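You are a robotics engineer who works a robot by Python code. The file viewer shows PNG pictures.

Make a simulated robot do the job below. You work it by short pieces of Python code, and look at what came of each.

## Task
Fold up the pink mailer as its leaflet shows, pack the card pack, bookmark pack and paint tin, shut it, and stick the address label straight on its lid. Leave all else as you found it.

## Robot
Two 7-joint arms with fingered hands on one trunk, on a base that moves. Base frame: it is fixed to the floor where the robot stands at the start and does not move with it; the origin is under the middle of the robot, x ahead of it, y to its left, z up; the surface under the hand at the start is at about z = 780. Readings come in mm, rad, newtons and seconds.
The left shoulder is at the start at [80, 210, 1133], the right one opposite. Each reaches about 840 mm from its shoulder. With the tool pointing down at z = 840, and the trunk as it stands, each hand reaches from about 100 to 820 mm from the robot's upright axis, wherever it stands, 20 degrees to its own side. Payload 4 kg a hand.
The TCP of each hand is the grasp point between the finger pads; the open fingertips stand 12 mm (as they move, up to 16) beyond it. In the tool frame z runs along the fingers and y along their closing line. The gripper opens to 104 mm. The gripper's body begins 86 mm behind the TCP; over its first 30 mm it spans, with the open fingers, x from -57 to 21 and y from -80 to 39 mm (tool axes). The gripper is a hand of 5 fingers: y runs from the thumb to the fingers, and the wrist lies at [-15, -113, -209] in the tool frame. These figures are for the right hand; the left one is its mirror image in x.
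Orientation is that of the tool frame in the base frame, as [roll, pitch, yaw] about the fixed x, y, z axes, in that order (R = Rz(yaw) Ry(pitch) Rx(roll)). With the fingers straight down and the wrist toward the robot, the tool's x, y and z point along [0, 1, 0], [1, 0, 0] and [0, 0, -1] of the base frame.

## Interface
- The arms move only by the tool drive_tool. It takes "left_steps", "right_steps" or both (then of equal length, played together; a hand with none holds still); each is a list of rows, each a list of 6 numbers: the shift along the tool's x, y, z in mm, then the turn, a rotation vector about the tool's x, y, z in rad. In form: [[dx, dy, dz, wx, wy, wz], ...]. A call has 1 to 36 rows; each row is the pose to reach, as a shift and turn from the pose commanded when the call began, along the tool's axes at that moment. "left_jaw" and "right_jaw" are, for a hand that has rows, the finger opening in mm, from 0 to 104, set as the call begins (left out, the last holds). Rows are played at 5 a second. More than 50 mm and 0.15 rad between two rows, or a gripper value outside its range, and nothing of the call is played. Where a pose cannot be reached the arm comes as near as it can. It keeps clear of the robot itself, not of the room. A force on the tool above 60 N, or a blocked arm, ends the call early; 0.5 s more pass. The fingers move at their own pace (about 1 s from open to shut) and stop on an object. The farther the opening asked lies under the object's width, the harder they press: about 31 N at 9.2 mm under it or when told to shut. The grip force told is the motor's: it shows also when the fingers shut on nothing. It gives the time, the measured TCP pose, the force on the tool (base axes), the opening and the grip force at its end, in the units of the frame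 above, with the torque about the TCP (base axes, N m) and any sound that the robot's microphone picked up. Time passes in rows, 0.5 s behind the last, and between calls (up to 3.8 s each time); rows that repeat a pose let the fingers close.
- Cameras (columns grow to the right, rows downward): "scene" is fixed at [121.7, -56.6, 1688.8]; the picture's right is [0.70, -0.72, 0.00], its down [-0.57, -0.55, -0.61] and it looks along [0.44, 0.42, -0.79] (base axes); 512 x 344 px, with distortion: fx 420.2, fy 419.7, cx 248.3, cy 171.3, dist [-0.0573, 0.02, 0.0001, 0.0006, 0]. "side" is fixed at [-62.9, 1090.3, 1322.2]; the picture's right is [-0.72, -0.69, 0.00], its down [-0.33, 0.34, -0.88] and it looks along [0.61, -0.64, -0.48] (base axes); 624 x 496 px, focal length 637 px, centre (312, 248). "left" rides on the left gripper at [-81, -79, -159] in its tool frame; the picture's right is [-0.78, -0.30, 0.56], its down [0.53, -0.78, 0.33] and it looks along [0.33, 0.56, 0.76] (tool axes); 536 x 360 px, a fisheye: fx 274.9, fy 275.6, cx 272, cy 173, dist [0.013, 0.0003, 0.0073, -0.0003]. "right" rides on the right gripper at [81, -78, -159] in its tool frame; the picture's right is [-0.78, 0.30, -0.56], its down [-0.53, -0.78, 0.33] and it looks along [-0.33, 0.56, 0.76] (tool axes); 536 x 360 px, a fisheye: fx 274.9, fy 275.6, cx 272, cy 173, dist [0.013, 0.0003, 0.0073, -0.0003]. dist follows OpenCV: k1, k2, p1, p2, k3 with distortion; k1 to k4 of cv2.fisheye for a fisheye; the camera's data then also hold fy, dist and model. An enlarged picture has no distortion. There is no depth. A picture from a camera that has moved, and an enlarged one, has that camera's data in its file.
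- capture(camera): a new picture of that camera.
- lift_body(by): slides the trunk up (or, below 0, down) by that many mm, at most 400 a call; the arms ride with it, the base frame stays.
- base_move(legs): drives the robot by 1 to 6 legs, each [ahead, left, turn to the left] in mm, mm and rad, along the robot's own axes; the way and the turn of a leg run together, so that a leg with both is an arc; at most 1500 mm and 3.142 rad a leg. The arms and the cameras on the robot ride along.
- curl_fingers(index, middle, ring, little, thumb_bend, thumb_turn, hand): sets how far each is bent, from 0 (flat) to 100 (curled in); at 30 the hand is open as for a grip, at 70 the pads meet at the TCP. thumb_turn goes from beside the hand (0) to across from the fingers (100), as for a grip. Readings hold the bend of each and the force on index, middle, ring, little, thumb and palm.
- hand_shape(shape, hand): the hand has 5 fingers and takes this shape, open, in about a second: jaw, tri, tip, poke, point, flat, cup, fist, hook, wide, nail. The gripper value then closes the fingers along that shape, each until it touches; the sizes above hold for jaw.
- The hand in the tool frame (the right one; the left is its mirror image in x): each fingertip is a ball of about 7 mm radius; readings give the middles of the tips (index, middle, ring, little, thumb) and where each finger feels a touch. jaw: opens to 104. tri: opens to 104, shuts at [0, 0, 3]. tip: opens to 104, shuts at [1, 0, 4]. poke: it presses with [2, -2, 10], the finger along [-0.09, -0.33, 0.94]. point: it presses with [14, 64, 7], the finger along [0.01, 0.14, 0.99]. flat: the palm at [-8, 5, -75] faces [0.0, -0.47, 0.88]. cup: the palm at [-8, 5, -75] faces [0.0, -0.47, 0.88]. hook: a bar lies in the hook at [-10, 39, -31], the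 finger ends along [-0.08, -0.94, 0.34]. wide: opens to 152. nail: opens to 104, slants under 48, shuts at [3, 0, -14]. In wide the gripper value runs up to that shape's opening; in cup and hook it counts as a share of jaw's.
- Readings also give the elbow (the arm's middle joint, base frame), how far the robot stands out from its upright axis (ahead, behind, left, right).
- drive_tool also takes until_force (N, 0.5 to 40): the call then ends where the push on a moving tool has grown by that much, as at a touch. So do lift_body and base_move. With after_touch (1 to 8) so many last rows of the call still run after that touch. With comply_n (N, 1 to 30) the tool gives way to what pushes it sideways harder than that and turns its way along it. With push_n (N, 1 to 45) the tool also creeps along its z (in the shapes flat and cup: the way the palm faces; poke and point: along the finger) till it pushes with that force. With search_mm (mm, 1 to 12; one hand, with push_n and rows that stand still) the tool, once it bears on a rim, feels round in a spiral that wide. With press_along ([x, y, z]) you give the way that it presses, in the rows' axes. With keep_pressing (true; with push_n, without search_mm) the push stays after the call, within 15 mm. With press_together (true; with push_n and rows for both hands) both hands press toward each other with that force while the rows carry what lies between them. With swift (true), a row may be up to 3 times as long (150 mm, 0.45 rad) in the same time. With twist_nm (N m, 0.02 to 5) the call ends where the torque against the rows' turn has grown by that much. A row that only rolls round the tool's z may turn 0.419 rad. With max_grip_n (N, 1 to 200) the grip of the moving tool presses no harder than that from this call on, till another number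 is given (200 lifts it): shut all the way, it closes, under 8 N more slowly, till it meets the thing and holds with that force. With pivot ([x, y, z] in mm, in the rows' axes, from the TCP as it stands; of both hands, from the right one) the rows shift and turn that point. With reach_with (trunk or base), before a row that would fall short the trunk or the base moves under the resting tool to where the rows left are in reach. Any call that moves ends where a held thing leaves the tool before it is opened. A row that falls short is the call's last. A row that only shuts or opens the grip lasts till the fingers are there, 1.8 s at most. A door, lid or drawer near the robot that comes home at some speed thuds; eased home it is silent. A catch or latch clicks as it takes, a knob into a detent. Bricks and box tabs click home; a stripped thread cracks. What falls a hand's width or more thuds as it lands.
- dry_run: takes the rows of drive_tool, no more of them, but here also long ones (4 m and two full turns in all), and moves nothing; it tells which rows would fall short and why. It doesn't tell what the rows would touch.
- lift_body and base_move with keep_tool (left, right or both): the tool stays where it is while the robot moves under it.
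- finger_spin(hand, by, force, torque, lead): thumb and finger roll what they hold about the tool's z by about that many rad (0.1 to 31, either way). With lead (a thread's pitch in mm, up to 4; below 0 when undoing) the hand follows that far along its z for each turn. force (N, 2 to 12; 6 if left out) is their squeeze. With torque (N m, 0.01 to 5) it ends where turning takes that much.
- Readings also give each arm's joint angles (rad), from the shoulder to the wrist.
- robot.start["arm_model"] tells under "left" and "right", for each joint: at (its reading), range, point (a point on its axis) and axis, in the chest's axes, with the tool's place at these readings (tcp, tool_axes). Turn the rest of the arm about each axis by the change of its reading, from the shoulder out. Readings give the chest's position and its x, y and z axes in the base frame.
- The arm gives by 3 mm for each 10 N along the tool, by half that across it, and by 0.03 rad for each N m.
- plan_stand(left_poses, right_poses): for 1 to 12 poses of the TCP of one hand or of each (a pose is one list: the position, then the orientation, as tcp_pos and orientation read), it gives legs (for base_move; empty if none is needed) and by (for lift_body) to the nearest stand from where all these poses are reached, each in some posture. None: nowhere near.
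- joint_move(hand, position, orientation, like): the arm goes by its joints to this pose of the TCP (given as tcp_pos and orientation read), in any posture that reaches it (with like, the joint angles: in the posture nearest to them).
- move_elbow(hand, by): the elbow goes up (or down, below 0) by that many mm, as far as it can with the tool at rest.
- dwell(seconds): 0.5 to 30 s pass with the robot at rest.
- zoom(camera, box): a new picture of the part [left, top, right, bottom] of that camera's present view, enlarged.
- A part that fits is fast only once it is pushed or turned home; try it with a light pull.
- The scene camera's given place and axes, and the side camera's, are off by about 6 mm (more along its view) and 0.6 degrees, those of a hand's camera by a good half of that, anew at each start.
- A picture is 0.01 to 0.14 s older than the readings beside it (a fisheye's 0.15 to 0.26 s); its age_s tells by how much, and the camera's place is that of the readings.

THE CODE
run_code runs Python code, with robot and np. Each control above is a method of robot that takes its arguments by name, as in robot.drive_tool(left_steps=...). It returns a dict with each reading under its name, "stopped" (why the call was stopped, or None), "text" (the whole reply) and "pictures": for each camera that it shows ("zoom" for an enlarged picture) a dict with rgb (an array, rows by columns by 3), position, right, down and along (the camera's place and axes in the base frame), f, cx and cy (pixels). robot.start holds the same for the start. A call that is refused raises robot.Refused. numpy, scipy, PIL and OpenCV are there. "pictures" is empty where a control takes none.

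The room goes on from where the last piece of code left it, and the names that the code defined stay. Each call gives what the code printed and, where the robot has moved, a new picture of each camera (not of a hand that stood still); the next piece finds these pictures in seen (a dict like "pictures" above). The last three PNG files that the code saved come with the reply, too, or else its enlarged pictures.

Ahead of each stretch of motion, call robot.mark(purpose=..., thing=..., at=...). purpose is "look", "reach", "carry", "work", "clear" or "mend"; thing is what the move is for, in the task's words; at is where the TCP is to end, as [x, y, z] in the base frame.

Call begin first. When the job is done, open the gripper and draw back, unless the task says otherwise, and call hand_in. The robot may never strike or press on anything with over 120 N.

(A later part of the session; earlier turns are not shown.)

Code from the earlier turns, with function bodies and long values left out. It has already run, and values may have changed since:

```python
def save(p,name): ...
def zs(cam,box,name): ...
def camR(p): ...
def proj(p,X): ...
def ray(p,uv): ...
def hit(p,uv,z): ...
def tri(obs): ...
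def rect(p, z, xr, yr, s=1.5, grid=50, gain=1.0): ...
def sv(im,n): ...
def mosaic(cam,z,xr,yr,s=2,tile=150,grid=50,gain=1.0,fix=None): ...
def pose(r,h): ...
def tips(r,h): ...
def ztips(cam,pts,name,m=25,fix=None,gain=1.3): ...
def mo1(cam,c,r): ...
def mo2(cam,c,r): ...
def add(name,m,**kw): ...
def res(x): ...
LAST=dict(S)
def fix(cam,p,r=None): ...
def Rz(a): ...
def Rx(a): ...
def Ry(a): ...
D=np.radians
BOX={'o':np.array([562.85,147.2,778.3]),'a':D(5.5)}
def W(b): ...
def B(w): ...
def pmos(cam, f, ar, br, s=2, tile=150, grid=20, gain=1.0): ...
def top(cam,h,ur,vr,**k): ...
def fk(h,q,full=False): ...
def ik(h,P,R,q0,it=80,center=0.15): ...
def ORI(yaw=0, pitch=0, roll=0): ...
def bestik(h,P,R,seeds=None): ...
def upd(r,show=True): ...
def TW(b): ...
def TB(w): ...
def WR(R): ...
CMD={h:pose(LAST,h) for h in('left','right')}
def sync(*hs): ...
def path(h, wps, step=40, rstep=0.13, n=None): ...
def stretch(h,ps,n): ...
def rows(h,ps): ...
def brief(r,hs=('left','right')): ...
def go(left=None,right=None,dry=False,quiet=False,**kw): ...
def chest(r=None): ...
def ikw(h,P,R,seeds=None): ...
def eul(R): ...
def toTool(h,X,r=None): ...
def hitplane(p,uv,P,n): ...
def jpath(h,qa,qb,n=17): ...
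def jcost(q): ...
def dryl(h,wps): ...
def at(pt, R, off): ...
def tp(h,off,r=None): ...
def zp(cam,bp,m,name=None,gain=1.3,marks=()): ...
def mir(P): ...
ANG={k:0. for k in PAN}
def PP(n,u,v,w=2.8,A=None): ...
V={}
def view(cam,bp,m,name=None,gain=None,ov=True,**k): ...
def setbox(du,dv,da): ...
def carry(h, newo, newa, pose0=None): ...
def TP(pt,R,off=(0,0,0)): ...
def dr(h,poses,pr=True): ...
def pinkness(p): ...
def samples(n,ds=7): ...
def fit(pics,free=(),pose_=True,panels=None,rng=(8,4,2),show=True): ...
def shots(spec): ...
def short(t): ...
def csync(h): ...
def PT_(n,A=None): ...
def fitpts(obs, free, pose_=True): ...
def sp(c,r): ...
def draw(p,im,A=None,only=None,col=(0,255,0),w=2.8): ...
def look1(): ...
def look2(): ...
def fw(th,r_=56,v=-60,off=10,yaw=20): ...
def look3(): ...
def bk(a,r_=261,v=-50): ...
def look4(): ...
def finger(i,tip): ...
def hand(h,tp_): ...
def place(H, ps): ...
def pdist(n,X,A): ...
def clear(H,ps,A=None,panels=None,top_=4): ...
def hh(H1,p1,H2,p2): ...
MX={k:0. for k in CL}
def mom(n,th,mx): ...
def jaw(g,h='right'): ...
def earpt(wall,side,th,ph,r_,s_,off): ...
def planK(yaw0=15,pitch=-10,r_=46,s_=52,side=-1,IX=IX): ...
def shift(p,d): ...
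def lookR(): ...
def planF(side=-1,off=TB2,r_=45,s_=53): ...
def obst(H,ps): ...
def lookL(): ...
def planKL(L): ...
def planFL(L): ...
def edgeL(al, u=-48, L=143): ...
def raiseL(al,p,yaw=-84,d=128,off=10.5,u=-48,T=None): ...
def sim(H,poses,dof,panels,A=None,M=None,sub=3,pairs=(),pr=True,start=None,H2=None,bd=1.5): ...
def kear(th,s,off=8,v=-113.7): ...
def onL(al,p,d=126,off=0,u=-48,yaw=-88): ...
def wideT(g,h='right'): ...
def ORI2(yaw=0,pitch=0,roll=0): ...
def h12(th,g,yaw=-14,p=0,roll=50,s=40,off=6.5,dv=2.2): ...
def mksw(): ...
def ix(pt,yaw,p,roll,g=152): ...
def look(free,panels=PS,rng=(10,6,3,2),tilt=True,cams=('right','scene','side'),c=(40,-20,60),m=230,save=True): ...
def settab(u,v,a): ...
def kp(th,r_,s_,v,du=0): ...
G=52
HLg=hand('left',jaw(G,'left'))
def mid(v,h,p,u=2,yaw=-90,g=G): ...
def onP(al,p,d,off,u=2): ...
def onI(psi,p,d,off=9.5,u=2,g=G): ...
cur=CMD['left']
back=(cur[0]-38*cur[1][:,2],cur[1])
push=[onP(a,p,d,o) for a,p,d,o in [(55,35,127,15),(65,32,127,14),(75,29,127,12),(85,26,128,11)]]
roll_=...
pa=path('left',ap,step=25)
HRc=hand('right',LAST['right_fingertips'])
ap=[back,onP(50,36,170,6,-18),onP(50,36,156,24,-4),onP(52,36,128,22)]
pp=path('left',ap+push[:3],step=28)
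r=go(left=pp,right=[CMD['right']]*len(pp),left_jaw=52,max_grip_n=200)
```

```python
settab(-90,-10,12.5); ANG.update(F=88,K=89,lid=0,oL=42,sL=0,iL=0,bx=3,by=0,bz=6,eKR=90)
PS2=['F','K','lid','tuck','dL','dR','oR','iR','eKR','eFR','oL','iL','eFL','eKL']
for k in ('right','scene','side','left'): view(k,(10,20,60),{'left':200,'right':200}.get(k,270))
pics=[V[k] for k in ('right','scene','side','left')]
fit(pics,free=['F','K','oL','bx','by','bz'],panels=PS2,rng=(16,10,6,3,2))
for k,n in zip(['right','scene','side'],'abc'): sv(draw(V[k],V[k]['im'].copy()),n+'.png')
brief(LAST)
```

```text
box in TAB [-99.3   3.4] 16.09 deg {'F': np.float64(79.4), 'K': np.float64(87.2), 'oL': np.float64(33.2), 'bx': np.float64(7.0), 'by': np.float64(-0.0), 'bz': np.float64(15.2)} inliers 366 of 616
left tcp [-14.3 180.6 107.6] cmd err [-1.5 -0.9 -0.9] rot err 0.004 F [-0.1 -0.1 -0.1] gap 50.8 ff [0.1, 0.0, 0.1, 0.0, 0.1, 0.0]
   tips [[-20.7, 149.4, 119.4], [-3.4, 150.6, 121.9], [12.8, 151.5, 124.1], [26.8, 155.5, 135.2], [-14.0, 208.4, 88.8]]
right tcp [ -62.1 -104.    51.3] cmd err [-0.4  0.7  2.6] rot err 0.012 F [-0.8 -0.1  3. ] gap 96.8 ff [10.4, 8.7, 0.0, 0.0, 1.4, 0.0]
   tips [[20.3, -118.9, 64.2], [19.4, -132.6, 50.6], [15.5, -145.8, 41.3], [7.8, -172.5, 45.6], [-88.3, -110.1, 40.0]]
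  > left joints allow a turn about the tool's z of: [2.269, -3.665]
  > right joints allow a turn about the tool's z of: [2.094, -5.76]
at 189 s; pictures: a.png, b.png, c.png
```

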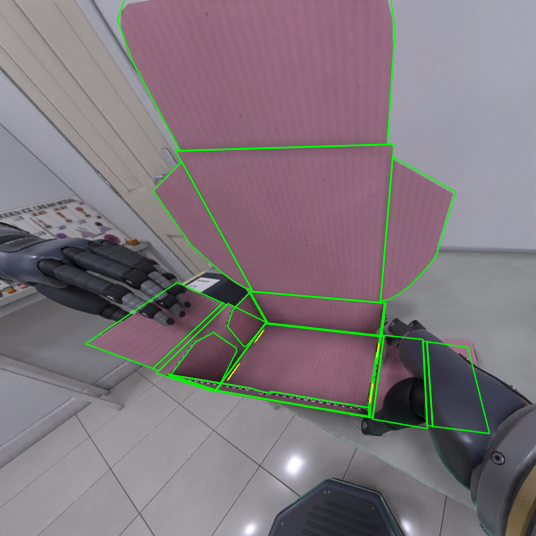

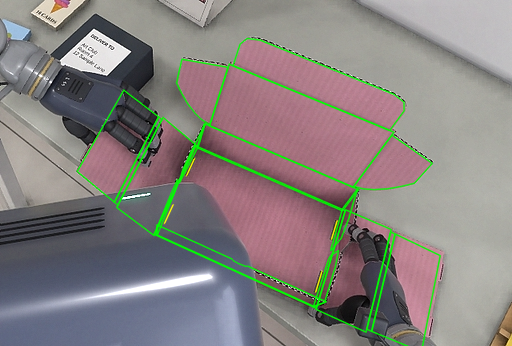

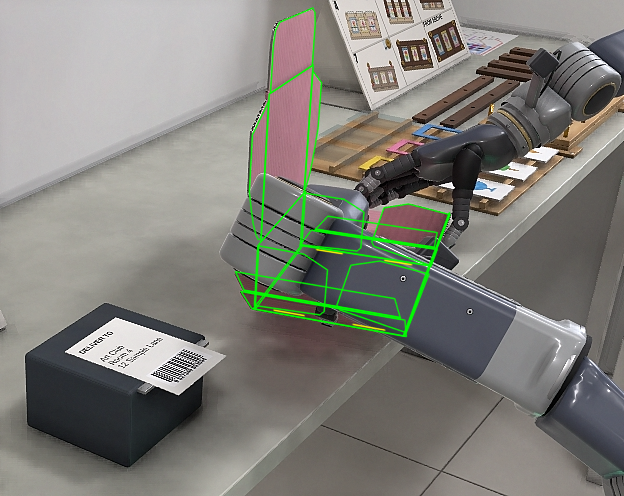

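```python
pc,Rc=CMD['right']; piv=pc+Rc@np.array([-2.5,84,-13.5])
def turn_about(ps,piv,Rb,d=(0,0,0)):
    Rw=Rz(BOX['a'])@Rb@Rz(-BOX['a']); return (piv+Rw@(ps[0]-piv)+Rz(BOX['a'])@np.array(d,float),Rw@ps[1])
t1=turn_about(CMD['right'],piv,Rz(D(-6))@Rx(D(-13)),(0,0,-1.5))
pp=path('right',[t1],rstep=0.06)
print(B(t1[0]+t1[1]@np.array(LAST['right_fingertips'][4])).round())
t=dr('right',pp)
if t.startswith('every'):
    robot.mark(purpose='mend',thing='back and front walls of the pink mailer',at=pp[-1][0].round().tolist())
    r=go(right=pp); print(r['right_fingertips'],r.get('right_touch'))
    def look4c(free,rng=(10,6,3,2),show=('right','scene','side'),panels=PS2,c=(10,20,60)):
        for k in ('right','scene','side','left'): view(k,c,{'left':200,'right':200}.get(k,270))
        fit([V[k] for k in ('right','scene','side','left')],free=free,panels=panels,rng=rng)
        for k,n in zip(show,'abc'): sv(draw(V[k],V[k]['im'].copy()),n+'.png')
    ANG.update(bx=2,bz=4,oL=44); setbox(0,-6,0)
    look4c(['F','K','oL','bx','by','bz'],rng=(14,10,6,3,2)); brief(LAST)
```

```text
[ -86. -103.   33.]
every row is in reach
right tcp [-60.7 -96.6  46.2] cmd err [-1.5  1.3  3.8] rot err 0.018 F [-1.7  0.9  4.6] gap 97.0 ff [10.1, 7.5, 0.1, 0.0, 0.8, 0.0]
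   tips [[19.5, -118.0, 63.4], [16.8, -130.8, 52.1], [12.3, -147.1, 46.0], [2.1, -171.3, 55.9], [-87.5, -102.4, 36.4]]
  > right joints allow a turn about the tool's z of: [0.873, -4.887]
[[6.1, 83.1, -15.5], [-10.9, 83.3, -12.7], [-28.5, 82.5, -16.2], [-45.4, 78.1, -38.2], [-15.0, -24.9, 2.1]] [[2.4, 89.6, -18.4], [-6.9, 82.8, -11.1], None, None, [-12.9, -17.2, 2.3]]
box in TAB [-92.9   3.6] 14.05 deg {'F': np.float64(79.2), 'K': np.float64(87.7), 'oL': np.float64(35.0), 'bx': np.float64(6.1), 'by': np.float64(0.3), 'bz': np.float64(13.7)} inliers 341 of 601
left tcp [-26.  182.7 108.7] cmd err [-0.7  0.4  0.2] rot err 0.005 F [0.3 0.3 0.1] gap 50.8 ff [0.0, 0.0, 0.1, 0.0, 0.0, 0.1]
   tips [[-31.4, 151.4, 120.7], [-14.1, 153.2, 123.2], [2.0, 154.7, 125.4], [15.8, 159.3, 136.5], [-26.8, 210.4, 89.7]]
right tcp [-63.4 -97.2  46.2] cmd err [-1.5  1.2  3.8] rot err 0.018 F [-1.7  0.8  4.6] gap 97.0 ff [10.1, 7.5, 0.1, 0.0, 0.8, 0.0]
   tips [[17.5, -115.8, 63.4], [15.3, -128.7, 52.1], [11.4, -145.1, 46.0], [2.0, -169.6, 55.9], [-90.0, -104.0, 36.4]]
  > right joints allow a turn about the tool's z of: [0.873, -4.887]
at 190 s; pictures: scene, right, side, a.png, b.png, c.png
```

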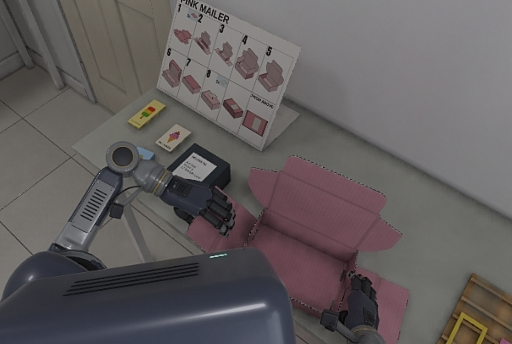

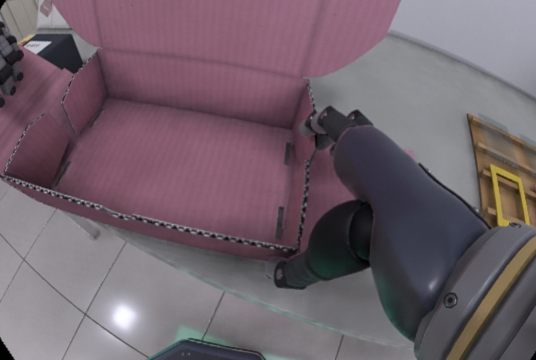

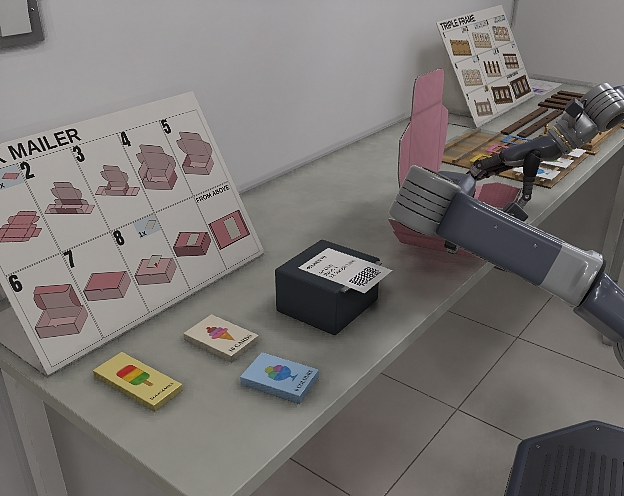

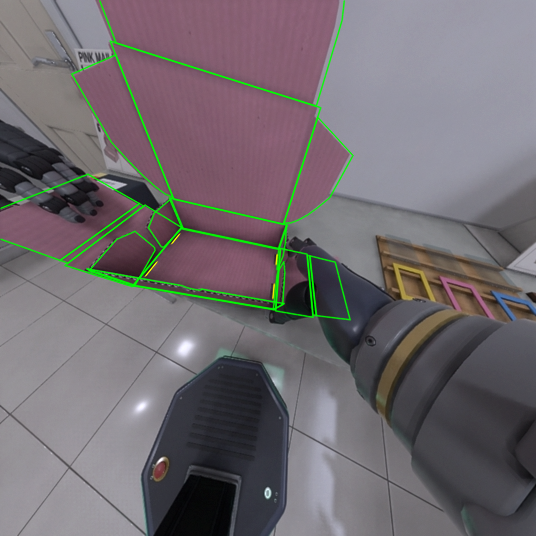

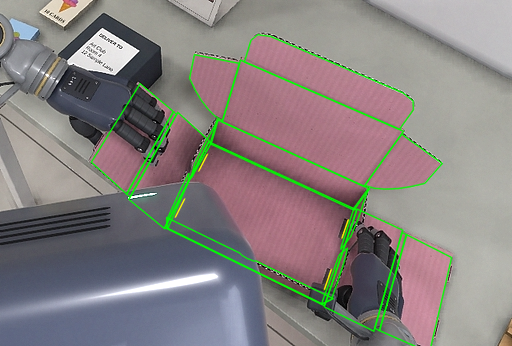

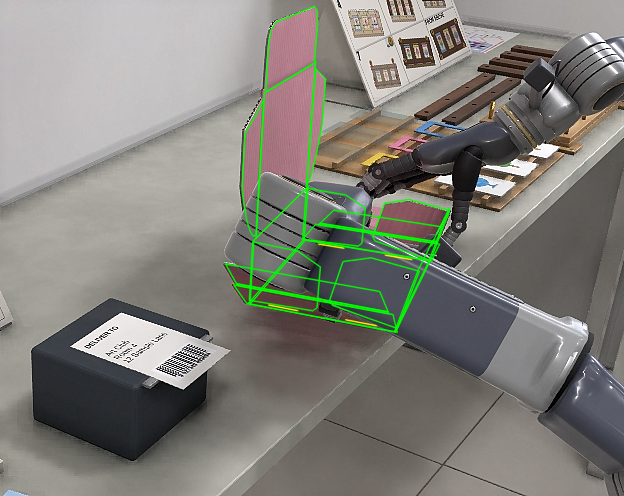

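```python
def tl(v,h,t):  # point of the flat box, tilted by t about its right edge
    a=D(t); x=v+117; return -117+x*np.cos(a)-h*np.sin(a), x*np.sin(a)+h*np.cos(a)
def onP(al,p,d,off,u=2,t=6.2):
    a=D(al); return mid(*tl(117+d*np.cos(a)+off*np.sin(a),1.4+d*np.sin(a)-off*np.cos(a),t),p,u)
def onI(psi,p,d,off=9.5,u=2,g=G,t=0,dv=0):
    s=D(psi); k=min(psi,90); hv,hh_=117-6.6*np.sin(D(k)),70.1+6.6*np.cos(D(k))
    v,h=tl(hv-d*np.sin(s)+off*np.cos(s),hh_+d*np.cos(s)+off*np.sin(s),t)
    return mid(v+dv,h,p,u,g=g)
ANG.update(eKL=88,eFL=88)
ap=[mid(195,136,30,-12),mid(238,140,32,-8),mid(256,118,34,-4),mid(250,96,35,-2),onP(36,35,118,30)]
pa=path('left',ap,step=25)
for p in pa: print(B(p[0]).round(),clear(HLg,p,top_=2),obst(HLg,p))
push=[onP(a,p,d,o,t=t) for a,p,d,o,t in [(45,34,120,20,6.2),(55,32,121,17,6.2),(65,29,121,14,6.5),(75,26,121,12,7),(85,22,121,10.5,7.3)]]
LIM={'oL':(-5,91),'sL':(-20,100),'iL':(-20,120)}
A,M,log=sim(HLg,[ap[-1]]+push,['oL','sL','iL'],['oL','sL','iL'],M=dict(MX,oL=75))
dr('left',pa+push)
```

```text
[-24. 204. 116.] [(13.9, 'iL', 'th3'), (42.5, 'sL', 'mid3')] (72.6, 'label', 'th2')
[-23. 226. 123.] [(20.6, 'iL', 'mid3'), (54.4, 'sL', 'mid3')] (65.7, 'label', 'th3')
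[-21. 247. 124.] [(9.1, 'iL', 'mid3'), (66.7, 'sL', 'mid3')] (58.7, 'label', 'th3')
[-19. 268. 126.] [(16.1, 'iL', 'mid3'), (82.6, 'sL', 'mid3')] (55.1, 'label', 'th3')
[-17. 277. 114.] [(16.9, 'iL', 'mid3'), (82.5, 'sL', 'mid3')] (49.9, 'label', 'th3')
[-15. 286. 103.] [(23.0, 'iL', 'mid3'), (84.5, 'sL', 'mid3')] (47.4, 'label', 'th3')
[-13. 279.  80.] [(15.8, 'iL', 'mid2'), (49.4, 'table', 'th3')] (39.6, 'label', 'lit3')
[-11. 266.  74.] [(5.1, 'iL', 'mid2'), (43.2, 'table', 'th3')] (41.2, 'disp', 'lit3')
[ -9. 252.  68.] [(-5.5, 'iL', 'mid2'), (37.1, 'table', 'th3')] (37.4, 'label', 'th2')
{'oL': 37, 'sL': 0, 'iL': 0} [('iL', 'mid2', [1.0, 261.0], -0.0)] [(37.1, 'table', 'th3')] (37.4, 'label', 'th2')
{'oL': 46, 'sL': 2, 'iL': 2} [('iL', 'mid2', [1.0, 261.0], -0.1)] [(62.0, 'table', 'th3')] (38.1, 'label', 'th2')
{'oL': 54, 'sL': 4, 'iL': 3} [('iL', 'mid2', [1.0, 259.0], -0.1)] [(58.2, 'dL', 'lit2')] (50.2, 'label', 'th2')
{'oL': 63, 'sL': 6, 'iL': 5} [('iL', 'mid2', [1.0, 251.0], -0.1)] [(43.6, 'dL', 'lit3')] (70.2, 'label', 'th2')
{'oL': 72, 'sL': 8, 'iL': 7} [('iL', 'mid2', [1.0, 255.0], -0.1)] [(37.5, 'dL', 'lit3')] (92.6, 'label', 'th2')
{'oL': 80, 'sL': 9, 'iL': 8} [('iL', 'mid2', [1.0, 257.0], -0.1)] [(37.8, 'dL', 'lit3')] (111.3, 'disp', 'th2')
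every row is in reach
at 190 s; pictures: scene, side
```

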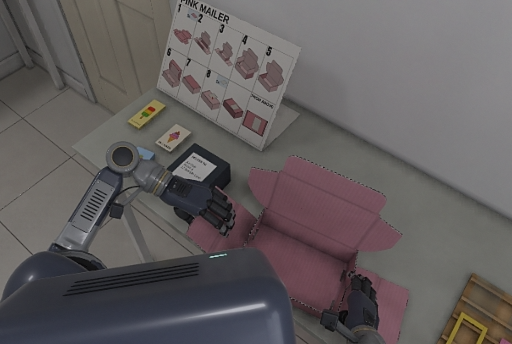

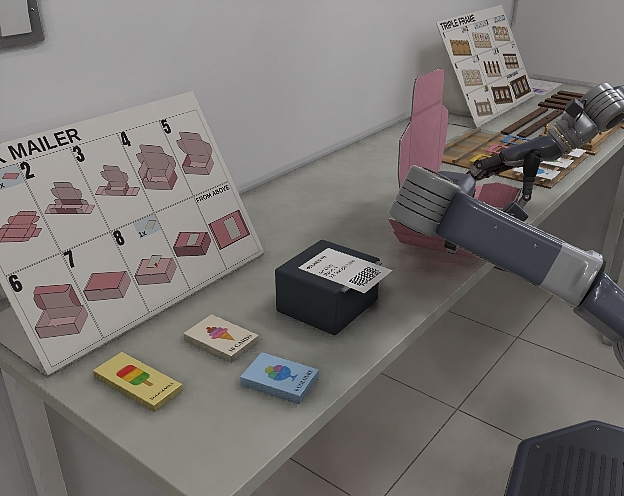

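```python
t1=shift(CMD['right'],(5,24,-0.5))
pp=path('right',[t1],step=9)
robot.mark(purpose='mend',thing='back and front walls of the pink mailer',at=pp[-1][0].round().tolist())
r=go(right=pp); print(r['right_fingertips'],r.get('right_touch'))
ANG.update(bx=1,bz=2,oL=46,eKR=105,F=85)
look4c(['F','K','oL','eKR','bx','by','bz'],rng=(14,10,6,3,2)); brief(LAST)
```

```text
right tcp [-57.6 -74.2  44.3] cmd err [-0.7  0.2  2.4] rot err 0.012 F [-0.5 -1.8  3. ] gap 93.3 ff [8.6, 7.7, 0.0, 0.0, 1.0, 0.0]
   tips [[25.2, -94.0, 61.3], [20.4, -108.1, 49.5], [16.7, -122.9, 44.1], [7.1, -147.3, 54.2], [-79.4, -86.7, 34.6]]
  > right joints allow a turn about the tool's z of: [0.873, -5.934]
[[6.1, 85.2, -15.5], [-12.6, 83.2, -13.0], [-28.5, 82.5, -16.2], [-45.4, 78.1, -38.2], [-19.1, -19.0, -0.3]] [[1.6, 87.4, -18.0], [-7.9, 86.8, -5.8], None, None, [-17.9, -13.4, -0.9]]
box in TAB [-77.   16.7] 9.61 deg {'F': np.float64(77.6), 'K': np.float64(91.8), 'oL': np.float64(43.0), 'eKR': np.float64(92.1), 'bx': np.float64(4.3), 'by': np.float64(0.4), 'bz': np.float64(9.4)} inliers 448 of 711
left tcp [-57.8 169.7 108.6] cmd err [-0.5  0.1  0.1] rot err 0.005 F [ 0.5 -0.1 -0.6] gap 50.8 ff [0.0, 0.0, 0.0, 0.0, 0.1, 0.1]
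   tips [[-60.6, 138.1, 120.6], [-43.6, 141.2, 123.0], [-27.6, 143.9, 125.3], [-14.1, 149.5, 136.3], [-60.6, 197.2, 89.6]]
right tcp [-69.5 -88.8  44.3] cmd err [-0.7  0.1  2.4] rot err 0.012 F [-0.4 -1.9  3. ] gap 93.3 ff [8.6, 7.7, 0.0, 0.0, 1.0, 0.0]
   tips [[14.6, -102.0, 61.3], [10.8, -116.4, 49.5], [8.3, -131.5, 44.1], [0.6, -156.6, 54.2], [-90.4, -102.8, 34.6]]
  > right joints allow a turn about the tool's z of: [0.873, -5.934]
at 191 s; pictures: scene, right, side, a.png, b.png, c.png
```

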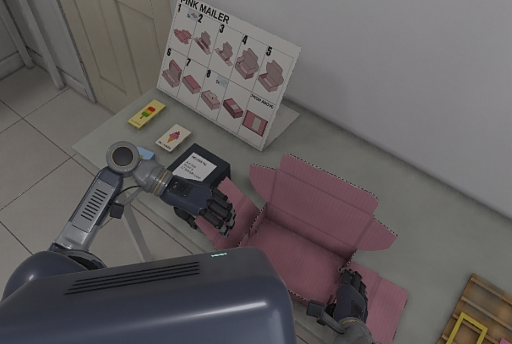

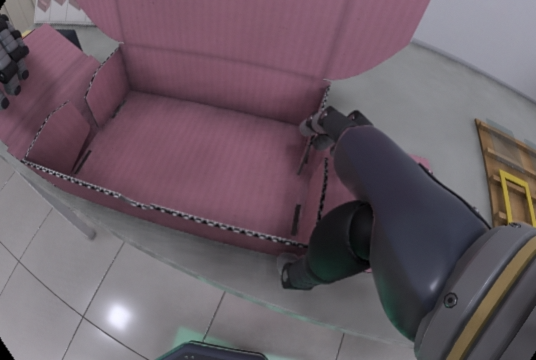

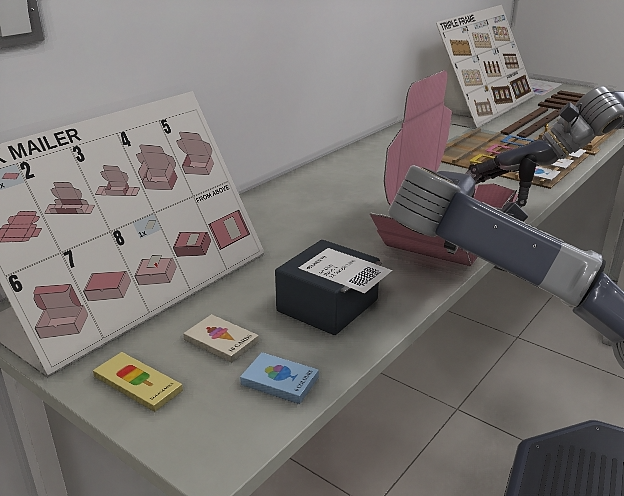

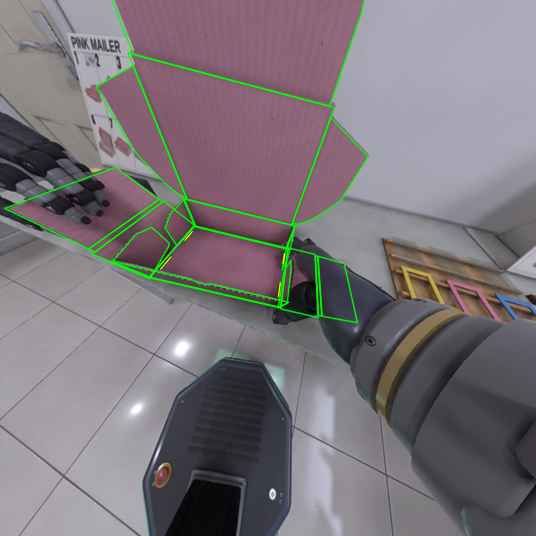

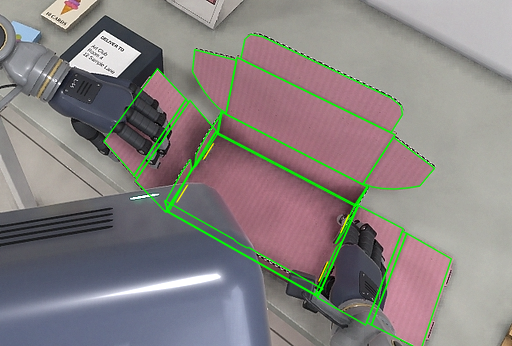

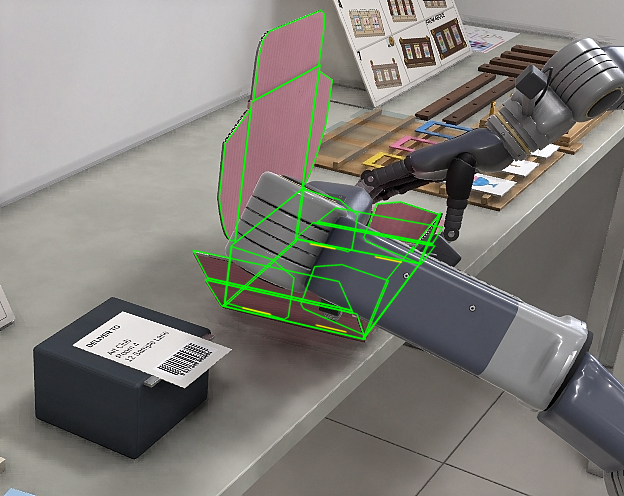

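```python
robot.mark(purpose='work',thing='front wall of the pink mailer',at=pose(LAST,'right')[0].round().tolist())
r=upd(robot.curl_fingers(thumb_bend=67,hand='right')); brief(r,['right']); print(r['right_fingertips'])
look4c(['F','K','oL','eKR','bx','by','bz'],rng=(6,3,2),show=('right','left'))
T0=ANG['bx']
ap=[mid(190,138,30,-36),mid(236,146,32,-22),mid(254,126,34,-14),mid(250,100,35,-10),onP(42,35,120,30,u=-6,t=T0)]
pa=path('left',ap,step=25)
for p in pa: print(B(p[0]).round(),clear(HLg,p,top_=2),obst(HLg,p))
```

```text
right tcp [-69.4 -88.7  44.5] cmd err [-0.6  0.2  2.6] rot err 0.010 F [-1.2  0.2  2.4] gap 108.5 ff [8.5, 7.9, 0.0, 0.0, 0.1, 0.1]
   tips [[13.8, -101.8, 61.1], [11.0, -116.4, 49.6], [8.4, -131.5, 44.1], [0.8, -156.5, 54.3], [-105.1, -110.4, 32.4]]
[[6.0, 84.3, -15.3], [-12.6, 83.2, -13.0], [-28.5, 82.5, -16.2], [-45.4, 78.1, -38.2], [-28.4, -32.8, -3.1]]
box in TAB [-77.   17.2] 9.33 deg {'F': np.float64(73.8), 'K': np.float64(91.5), 'oL': np.float64(43.4), 'eKR': np.float64(104.6), 'bx': np.float64(4.1), 'by': np.float64(0.2), 'bz': np.float64(10.0)} inliers 393 of 654
[-54. 186. 114.] [(10.8, 'iL', 'th3'), (40.9, 'sL', 'th3')] (70.9, 'label', 'th2')
[-51. 203. 119.] [(19.9, 'iL', 'th3'), (48.7, 'sL', 'mid3')] (59.8, 'label', 'th2')
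[-47. 221. 125.] [(16.7, 'iL', 'mid3'), (58.3, 'sL', 'mid3')] (51.9, 'label', 'th3')
[-40. 243. 128.] [(8.9, 'iL', 'mid3'), (72.8, 'sL', 'mid3')] (40.7, 'label', 'th3')
[-33. 266. 132.] [(24.0, 'iL', 'mid3'), (90.7, 'sL', 'mid3')] (37.1, 'label', 'th3')
[-29. 275. 121.] [(26.0, 'iL', 'mid3'), (90.5, 'sL', 'mid3')] (27.2, 'label', 'th3')
[-25. 284. 111.] [(32.1, 'iL', 'mid3'), (80.4, 'table', 'th3')] (18.6, 'label', 'th3')
[-23. 281.  98.] [(27.5, 'iL', 'mid2'), (66.9, 'table', 'th3')] (13.1, 'label', 'th3')
[-21. 279.  84.] [(25.7, 'iL', 'mid2'), (53.4, 'table', 'th3')] (11.5, 'label', 'th2')
[-19. 265.  76.] [(14.6, 'iL', 'mid2'), (45.1, 'table', 'th3')] (7.7, 'label', 'th2')
[-17. 251.  68.] [(3.6, 'iL', 'mid2'), (36.9, 'table', 'th3')] (3.9, 'label', 'th2')
at 192 s; pictures: scene, right, side, a.png, b.png
```

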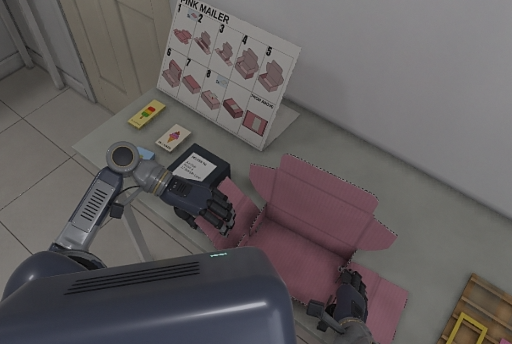

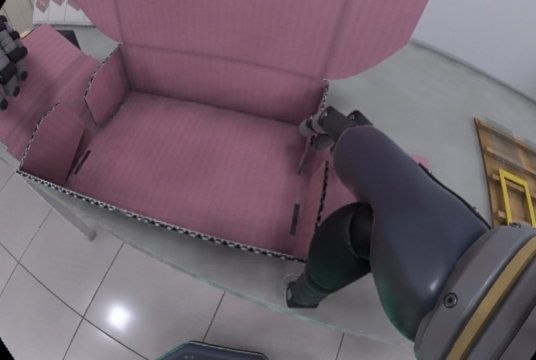

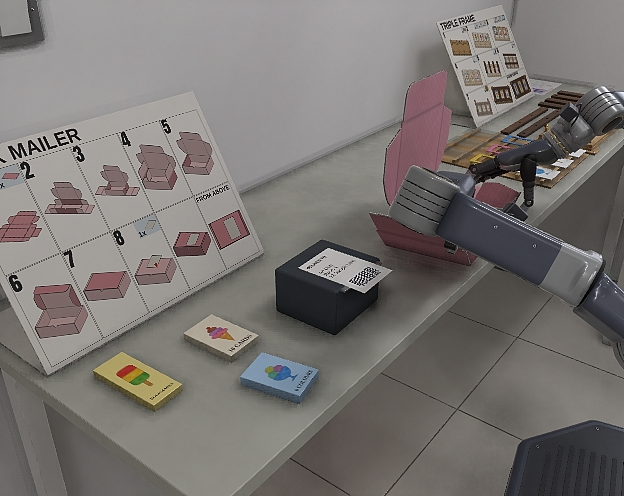

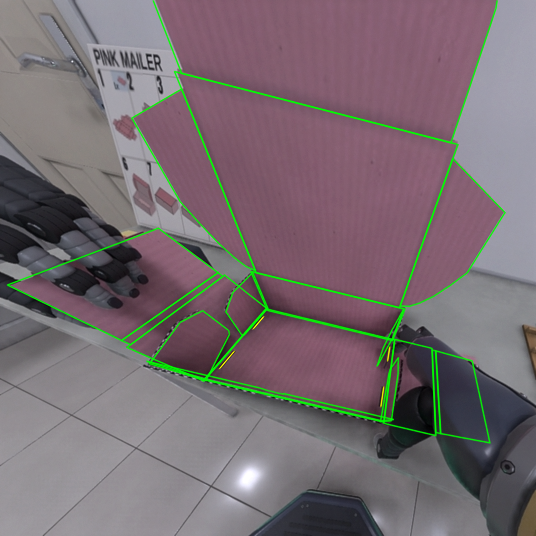

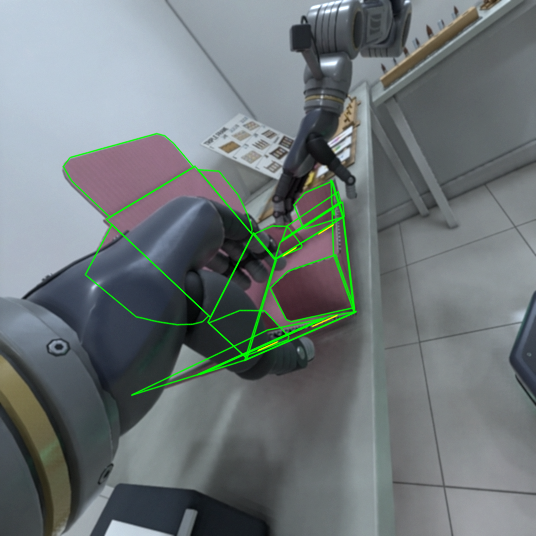

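```python
def mid(v,h,p,u=2,yaw=-90,g=G): return at((u,v,h),ORI(yaw,p),jaw(g,'left')[1])
def onP(al,p,d,off,u=2,t=6.2,yaw=-90):
    a=D(al); return mid(*tl(117+d*np.cos(a)+off*np.sin(a),1.4+d*np.sin(a)-off*np.cos(a),t),p,u,yaw)
U=-26
ap=[mid(190,138,30,-42,-87),mid(232,144,31,-38,-84),mid(246,126,32,-32,-82),mid(240,100,33,-28,-82),onP(44,33,119,28,U,T0,-82)]
pa=path('left',ap,step=25)
for p in pa: print(B(p[0]).round(),clear(HLg,p,top_=2),obst(HLg,p))
push=[onP(a,p,d,o,U,t,y) for a,p,d,o,t,y in [(52,32,120,20,4.5,-83),(60,31,120,17,5.5,-85),(68,28,119,14,6,-87),(76,25,118,12,6,-89),(84,22,117,10.5,6,-90)]]
A,M,log=sim(HLg,[ap[-1]]+push,['oL','sL','iL'],['oL','sL','iL'],M=dict(MX,oL=88),A=dict(ANG,K=89))
dr('left',pa+push)
```

```text
[-57. 186. 114.] [(10.6, 'iL', 'th3'), (40.6, 'sL', 'th3')] (73.3, 'label', 'th2')
[-56. 203. 119.] [(19.6, 'iL', 'th3'), (48.7, 'sL', 'mid3')] (64.7, 'label', 'th2')
[-55. 220. 125.] [(16.7, 'iL', 'mid3'), (58.3, 'sL', 'mid3')] (59.1, 'label', 'th3')
[-53. 240. 128.] [(7.9, 'iL', 'mid3'), (70.4, 'sL', 'idx3')] (53.3, 'label', 'th3')
[-52. 261. 130.] [(18.9, 'iL', 'idx3'), (85.6, 'sL', 'idx3')] (52.5, 'label', 'th3')
[-47. 274. 112.] [(22.5, 'iL', 'idx3'), (82.3, 'table', 'th3')] (42.1, 'label', 'th3')
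[-45. 271.  99.] [(18.0, 'iL', 'mid2'), (68.8, 'table', 'th3')] (37.5, 'label', 'th3')
[-43. 268.  85.] [(15.4, 'iL', 'mid2'), (55.3, 'table', 'th3')] (36.4, 'label', 'th3')
[-42. 256.  79.] [(6.1, 'iL', 'mid2'), (49.2, 'table', 'th3')] (35.3, 'label', 'th3')
[-41. 245.  73.] [(-2.9, 'iL', 'mid2'), (40.2, 'sL', 'idx3')] (33.9, 'label', 'th2')
{'oL': 45, 'sL': 0, 'iL': 0} [('iL', 'mid2', [-28.0, 263.0], -0.0)] [(43.1, 'table', 'th3')] (33.9, 'label', 'th2')
{'oL': 53, 'sL': 2, 'iL': 2} [('iL', 'mid2', [-27.0, 263.0], -0.1)] [(65.1, 'table', 'th3')] (34.1, 'label', 'th2')
{'oL': 61, 'sL': 3, 'iL': 3} [('iL', 'mid2', [-27.0, 258.0], -0.1)] [(68.4, 'eFL', 'idx3')] (45.9, 'label', 'th2')
{'oL': 69, 'sL': 5, 'iL': 4} [('iL', 'mid2', [-27.0, 255.0], -0.0)] [(58.5, 'eFL', 'idx3')] (62.5, 'label', 'th2')
{'oL': 76, 'sL': 6, 'iL': 5} [('iL', 'mid2', [-27.0, 255.0], -0.1)] [(50.4, 'eFL', 'idx3')] (77.7, 'label', 'th2')
{'oL': 82, 'sL': 7, 'iL': 6} [('iL', 'mid2', [-27.0, 255.0], -0.1)] [(44.4, 'eFL', 'idx3')] (92.2, 'disp', 'th2')
every row is in reach
at 192 s; pictures: scene, side
```

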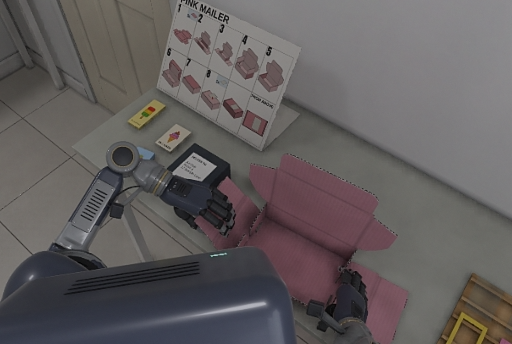

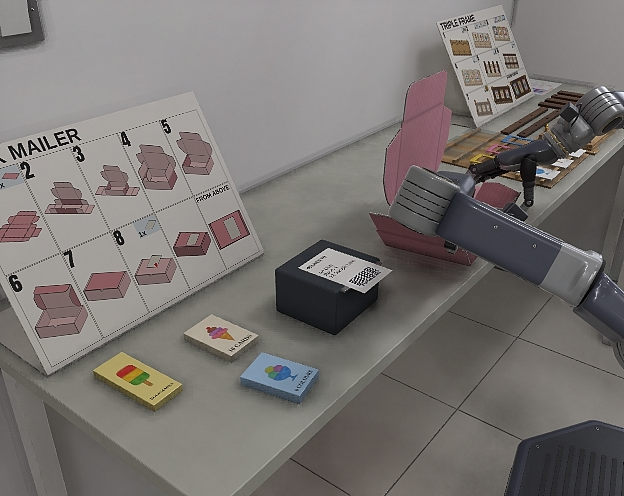

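```python
pp=path('left',ap+push[:2],step=25)
robot.mark(purpose='mend',thing='left side wall of the pink mailer',at=pp[-1][0].round().tolist())
r=go(left=pp,right=[shift(CMD['right'],(0,0,2.2))]); print(r['right_fingertips'],r.get('left_touch'))
ANG.update(oL=60,sL=3,iL=3,K=89,F=80)
look4c(['F','K','oL','eKR','bx','by','bz'],rng=(12,6,3,2),show=('right','scene','left'))
```

```text
left tcp [-39.4 210.2 111.6] cmd err [ 0.2 -0.1 -0.8] rot err 0.002 F [0.6 0.2 0.1] gap 50.9 ff [0.1, 0.2, 0.0, 0.0, 0.0, 0.0]
   tips [[-43.2, 179.1, 124.6], [-26.1, 181.8, 127.0], [-10.0, 184.2, 129.2], [3.6, 189.8, 140.0], [-41.6, 237.2, 91.7]]
right tcp [-67.9 -90.2  46.1] cmd err [ 0.6 -0.4  2. ] rot err 0.011 F [ 0.4 -0.6  3. ] gap 108.6 ff [7.6, 7.6, 0.1, 0.0, 0.0, 0.1]
   tips [[15.5, -104.4, 63.6], [13.1, -116.3, 50.7], [10.1, -132.7, 45.7], [2.5, -157.8, 55.9], [-103.5, -112.0, 34.0]]
  > left joints allow a turn about the tool's z of: [1.92, -4.014]
  > right joints allow a turn about the tool's z of: [0.873, -5.934]
[[5.3, 84.6, -16.7], [-11.6, 83.5, -11.9], [-28.5, 82.5, -16.2], [-45.4, 78.1, -38.2], [-28.4, -32.8, -3.1]] None
box in TAB [-77.1  15.7] 9.20 deg {'F': np.float64(71.5), 'K': np.float64(90.5), 'oL': np.float64(57.9), 'eKR': np.float64(103.2), 'bx': np.float64(5.9), 'by': np.float64(-0.2), 'bz': np.float64(13.3)} inliers 338 of 631
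at 195 s; pictures: scene, left, side, a.png, b.png, c.png
```

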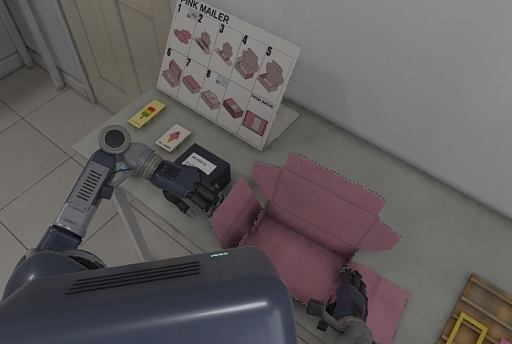

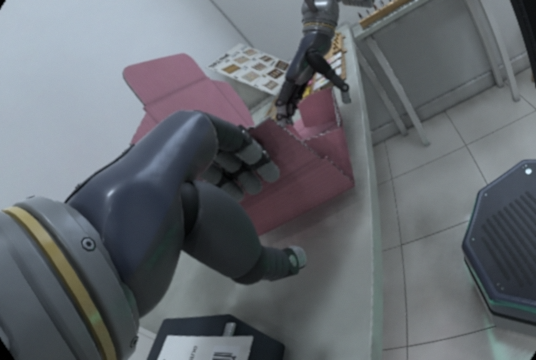

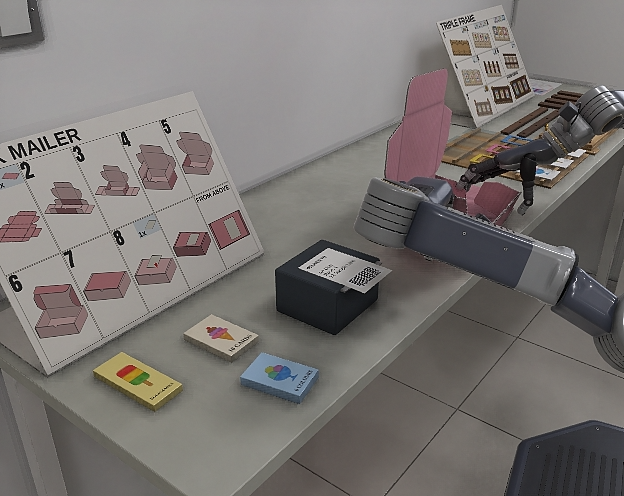

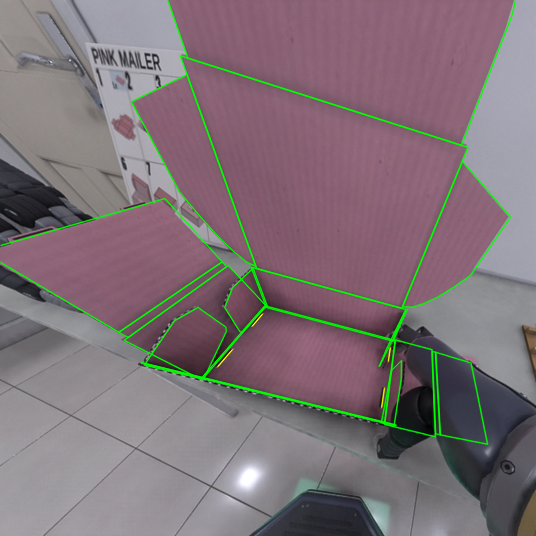

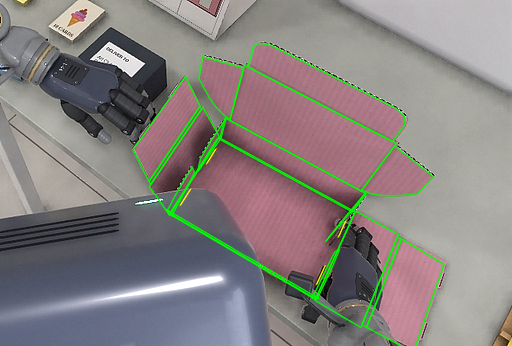

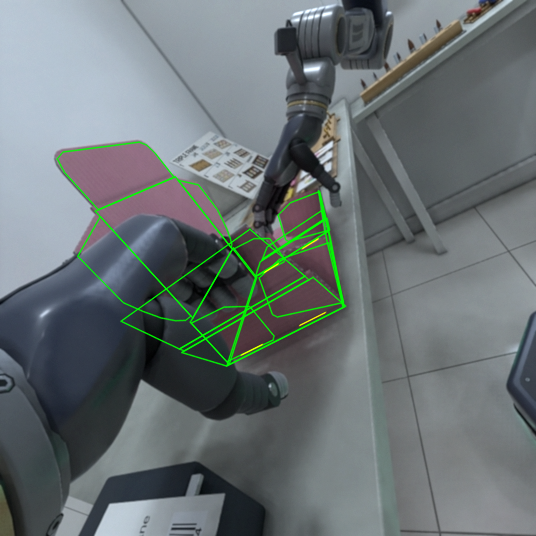

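```python
pm,Rm=pose(LAST,'right'); print(B(pm+Rm@np.array([0,-21,3.])).round(1))
robot.mark(purpose='work',thing='front wall of the pink mailer',at=pm.round().tolist())
r=upd(robot.curl_fingers(thumb_bend=60,thumb_turn=100,hand='right')); brief(r,['right']); print(r['right_fingertips'],r['right_bend'],r.get('right_touch'))
ANG.update(F=82)
look4c(['F','K','oL','eKR','bx','by','bz'],rng=(12,6,3,2),show=('right',))
```

```text
[-88.  -84.8  43.4]
right tcp [-67.5 -88.7  46. ] cmd err [ 0.4 -0.3  1.9] rot err 0.009 F [ 0.4 -0.2  3.1] gap 111.1 ff [8.4, 8.0, 0.0, 0.1, 1.0, 0.1]
   tips [[16.0, -102.8, 63.3], [13.5, -114.6, 50.5], [10.5, -131.1, 45.5], [3.0, -156.2, 55.7], [-106.0, -83.8, 40.1]]
[[5.3, 84.6, -16.7], [-11.6, 83.5, -11.9], [-28.5, 82.5, -16.2], [-45.4, 78.1, -38.2], [-2.7, -38.8, 5.1]] [12.0, 16.0, 13.0, 0.0, 33.0, 100.0] [[0.2, 87.9, -18.3], [-7.7, 87.0, -5.1], None, None, [-3.0, -25.2, -29.5]]
box in TAB [-76.8  16.7] 9.30 deg {'F': np.float64(73.3), 'K': np.float64(91.2), 'oL': np.float64(57.9), 'eKR': np.float64(96.4), 'bx': np.float64(6.4), 'by': np.float64(0.1), 'bz': np.float64(14.0)} inliers 402 of 645
at 197 s; pictures: scene, side, a.png
```

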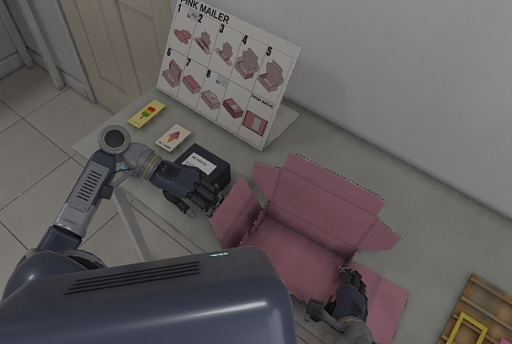

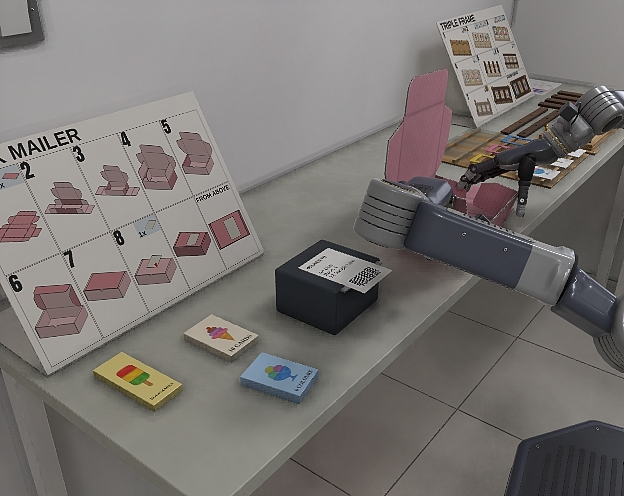

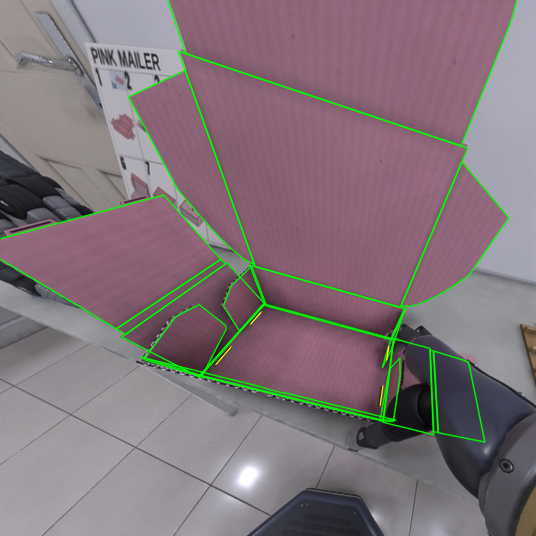

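```python
push=[onP(a,p,d,o,U,t,y) for a,p,d,o,t,y in [(68,28,120,14,6.5,-87),(76,25,119,12,6.5,-89),(84,22,117,10.5,6.5,-90)]]
pp=path('left',push,step=12)
robot.mark(purpose='work',thing='left side wall of the pink mailer',at=pp[-1][0].round().tolist())
r=go(left=pp,right=[shift(CMD['right'],(0,0,1.3))]); print(r['right_fingertips'],r.get('left_touch'))
ANG.update(oL=80,sL=6,iL=6,K=89,F=80)
look4c(['F','K','oL','sL','eKR','bx','by','bz'],rng=(12,6,3,2),show=('right','scene','left'))
```

```text
STOPPED: stopped in row 2 (right hand): the held thing left the tool; the commanded pose is now the measured one
left tcp [-38.9 211.3 110.7] cmd err [ -1.9  54.4 -25.6] rot err 0.186 F [-0.3  0.3 -0.7] gap 51.8 ff [0.0, 0.2, 0.1, 0.1, 0.0, 0.0]
   tips [[-42.6, 180.2, 123.9], [-24.9, 181.8, 124.7], [-9.4, 185.4, 128.4], [4.2, 191.0, 139.2], [-41.0, 238.1, 90.7]]
right tcp [-68.1 -89.5  46.1] cmd err [ 0.5 -0.3  0.7] rot err 0.015 F [ 0.1 -0.7  1.8] gap 112.6 ff [7.8, 8.1, 0.0, 0.0, 0.7, 0.0]
   tips [[15.3, -103.7, 63.8], [12.8, -115.6, 51.0], [9.9, -132.1, 46.1], [2.3, -157.1, 56.4], [-108.4, -84.8, 40.2]]
  > left joints allow a turn about the tool's z of: [1.92, -4.014]
  > right joints allow a turn about the tool's z of: [0.873, -5.934]
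  > stopped in row 2 (right hand): the held thing left the tool; the commanded pose is now the measured one
[[5.3, 84.6, -16.7], [-11.6, 83.5, -11.9], [-28.5, 82.5, -16.2], [-45.4, 78.1, -38.2], [-3.0, -40.7, 4.7]] None
box in TAB [-78.2  16.4] 9.45 deg {'F': np.float64(73.3), 'K': np.float64(90.6), 'oL': np.float64(73.7), 'sL': np.float64(-0.3), 'eKR': np.float64(95.9), 'bx': np.float64(6.6), 'by': np.float64(0.1), 'bz': np.float64(14.5)} inliers 338 of 571
at 197 s; pictures: scene, side, a.png, b.png, c.png
```

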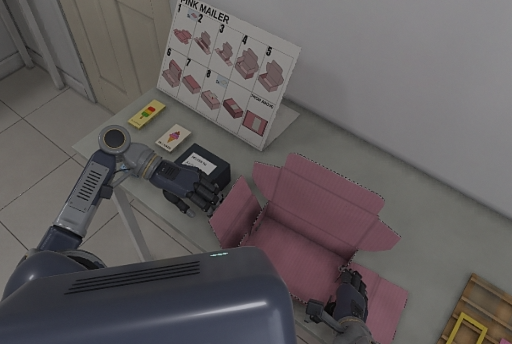

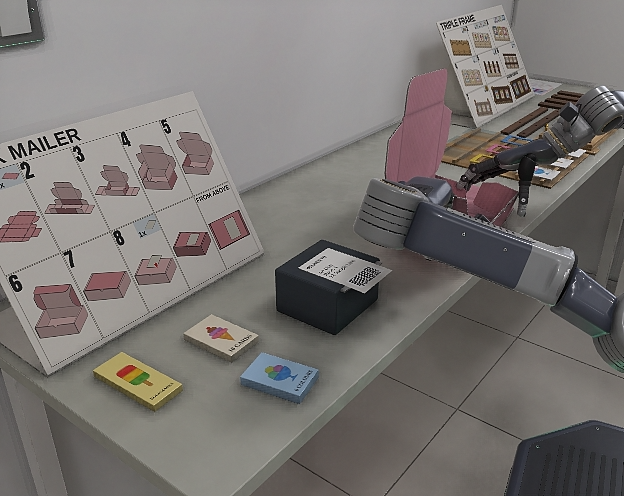

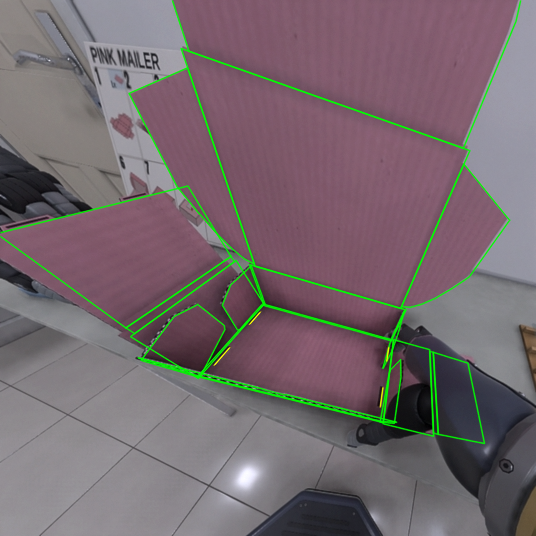

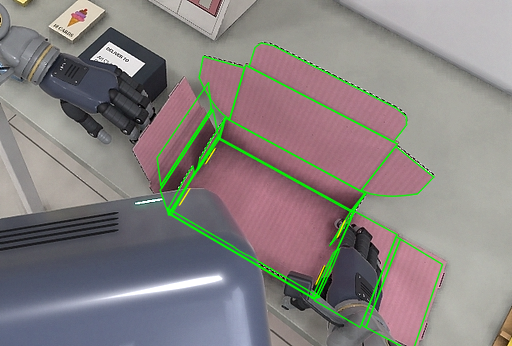

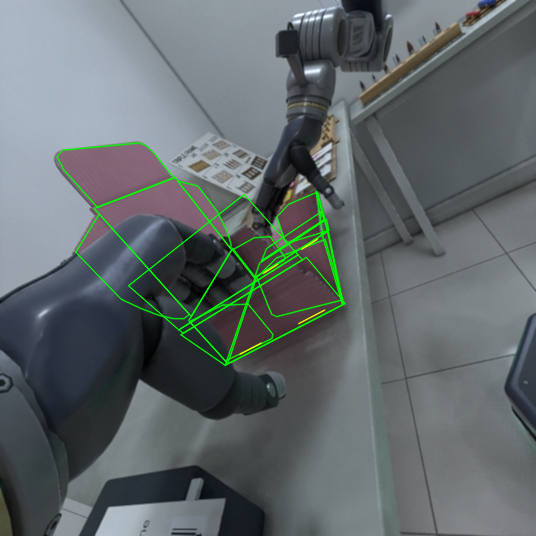

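```python
csync('left'); csync('right')
ANG.update(oL=58,sL=2,iL=2)
pp=path('left',push,step=12)
r=go(left=pp,right=[shift(CMD['right'],(0,0,-1.2))]*len(pp),max_grip_n=200); print(r['right_fingertips'],r.get('right_touch'))
if not r['stopped']: ANG.update(oL=80,sL=6,iL=6,K=89,F=80)
look4c(['F','K','oL','eKR','bx','by','bz'],rng=(12,6,3,2),show=('right','scene','left'))
```

```text
left cmd - measured [-0.5 -0.6  1. ] [0.28 0.13 0.03]
right cmd - measured [-0.5 -0.3 -1. ] [0.22 0.35 0.1 ]
left tcp [-35.8 156.7 137.1] cmd err [-0.7 -0.4  0.8] rot err 0.002 F [-0.7  0.6  0.4] gap 52.0 ff [0.0, 0.7, 0.0, 0.0, 0.0, 0.1]
   tips [[-42.5, 124.4, 145.1], [-24.7, 124.2, 146.0], [-9.0, 125.7, 150.0], [5.1, 128.2, 161.5], [-35.3, 186.5, 121.7]]
right tcp [-67.4 -89.5  44.4] cmd err [-0.   0.2  0.5] rot err 0.007 F [-0.5 -0.6  2.3] gap 112.3 ff [8.0, 7.5, 0.1, 0.0, 0.8, 0.1]
   tips [[15.9, -104.0, 62.2], [13.4, -115.8, 49.5], [10.4, -132.3, 44.5], [2.7, -157.3, 54.7], [-108.7, -83.0, 40.3]]
  > left joints allow a turn about the tool's z of: [2.094, -3.665]
  > right joints allow a turn about the tool's z of: [0.873, -5.934]
[[5.3, 84.6, -16.7], [-11.6, 83.5, -11.9], [-28.5, 82.5, -16.2], [-45.4, 78.1, -38.2], [-0.8, -41.8, 3.8]] [[1.2, 87.8, -18.2], [-8.5, 87.5, -5.9], None, None, [-4.1, -25.2, -31.3]]
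box in TAB [-78.1  16.2] 9.28 deg {'F': np.float64(74.8), 'K': np.float64(90.4), 'oL': np.float64(81.8), 'eKR': np.float64(116.8), 'bx': np.float64(7.1), 'by': np.float64(0.3), 'bz': np.float64(14.7)} inliers 338 of 510
at 199 s; pictures: scene, left, side, a.png, b.png, c.png
```

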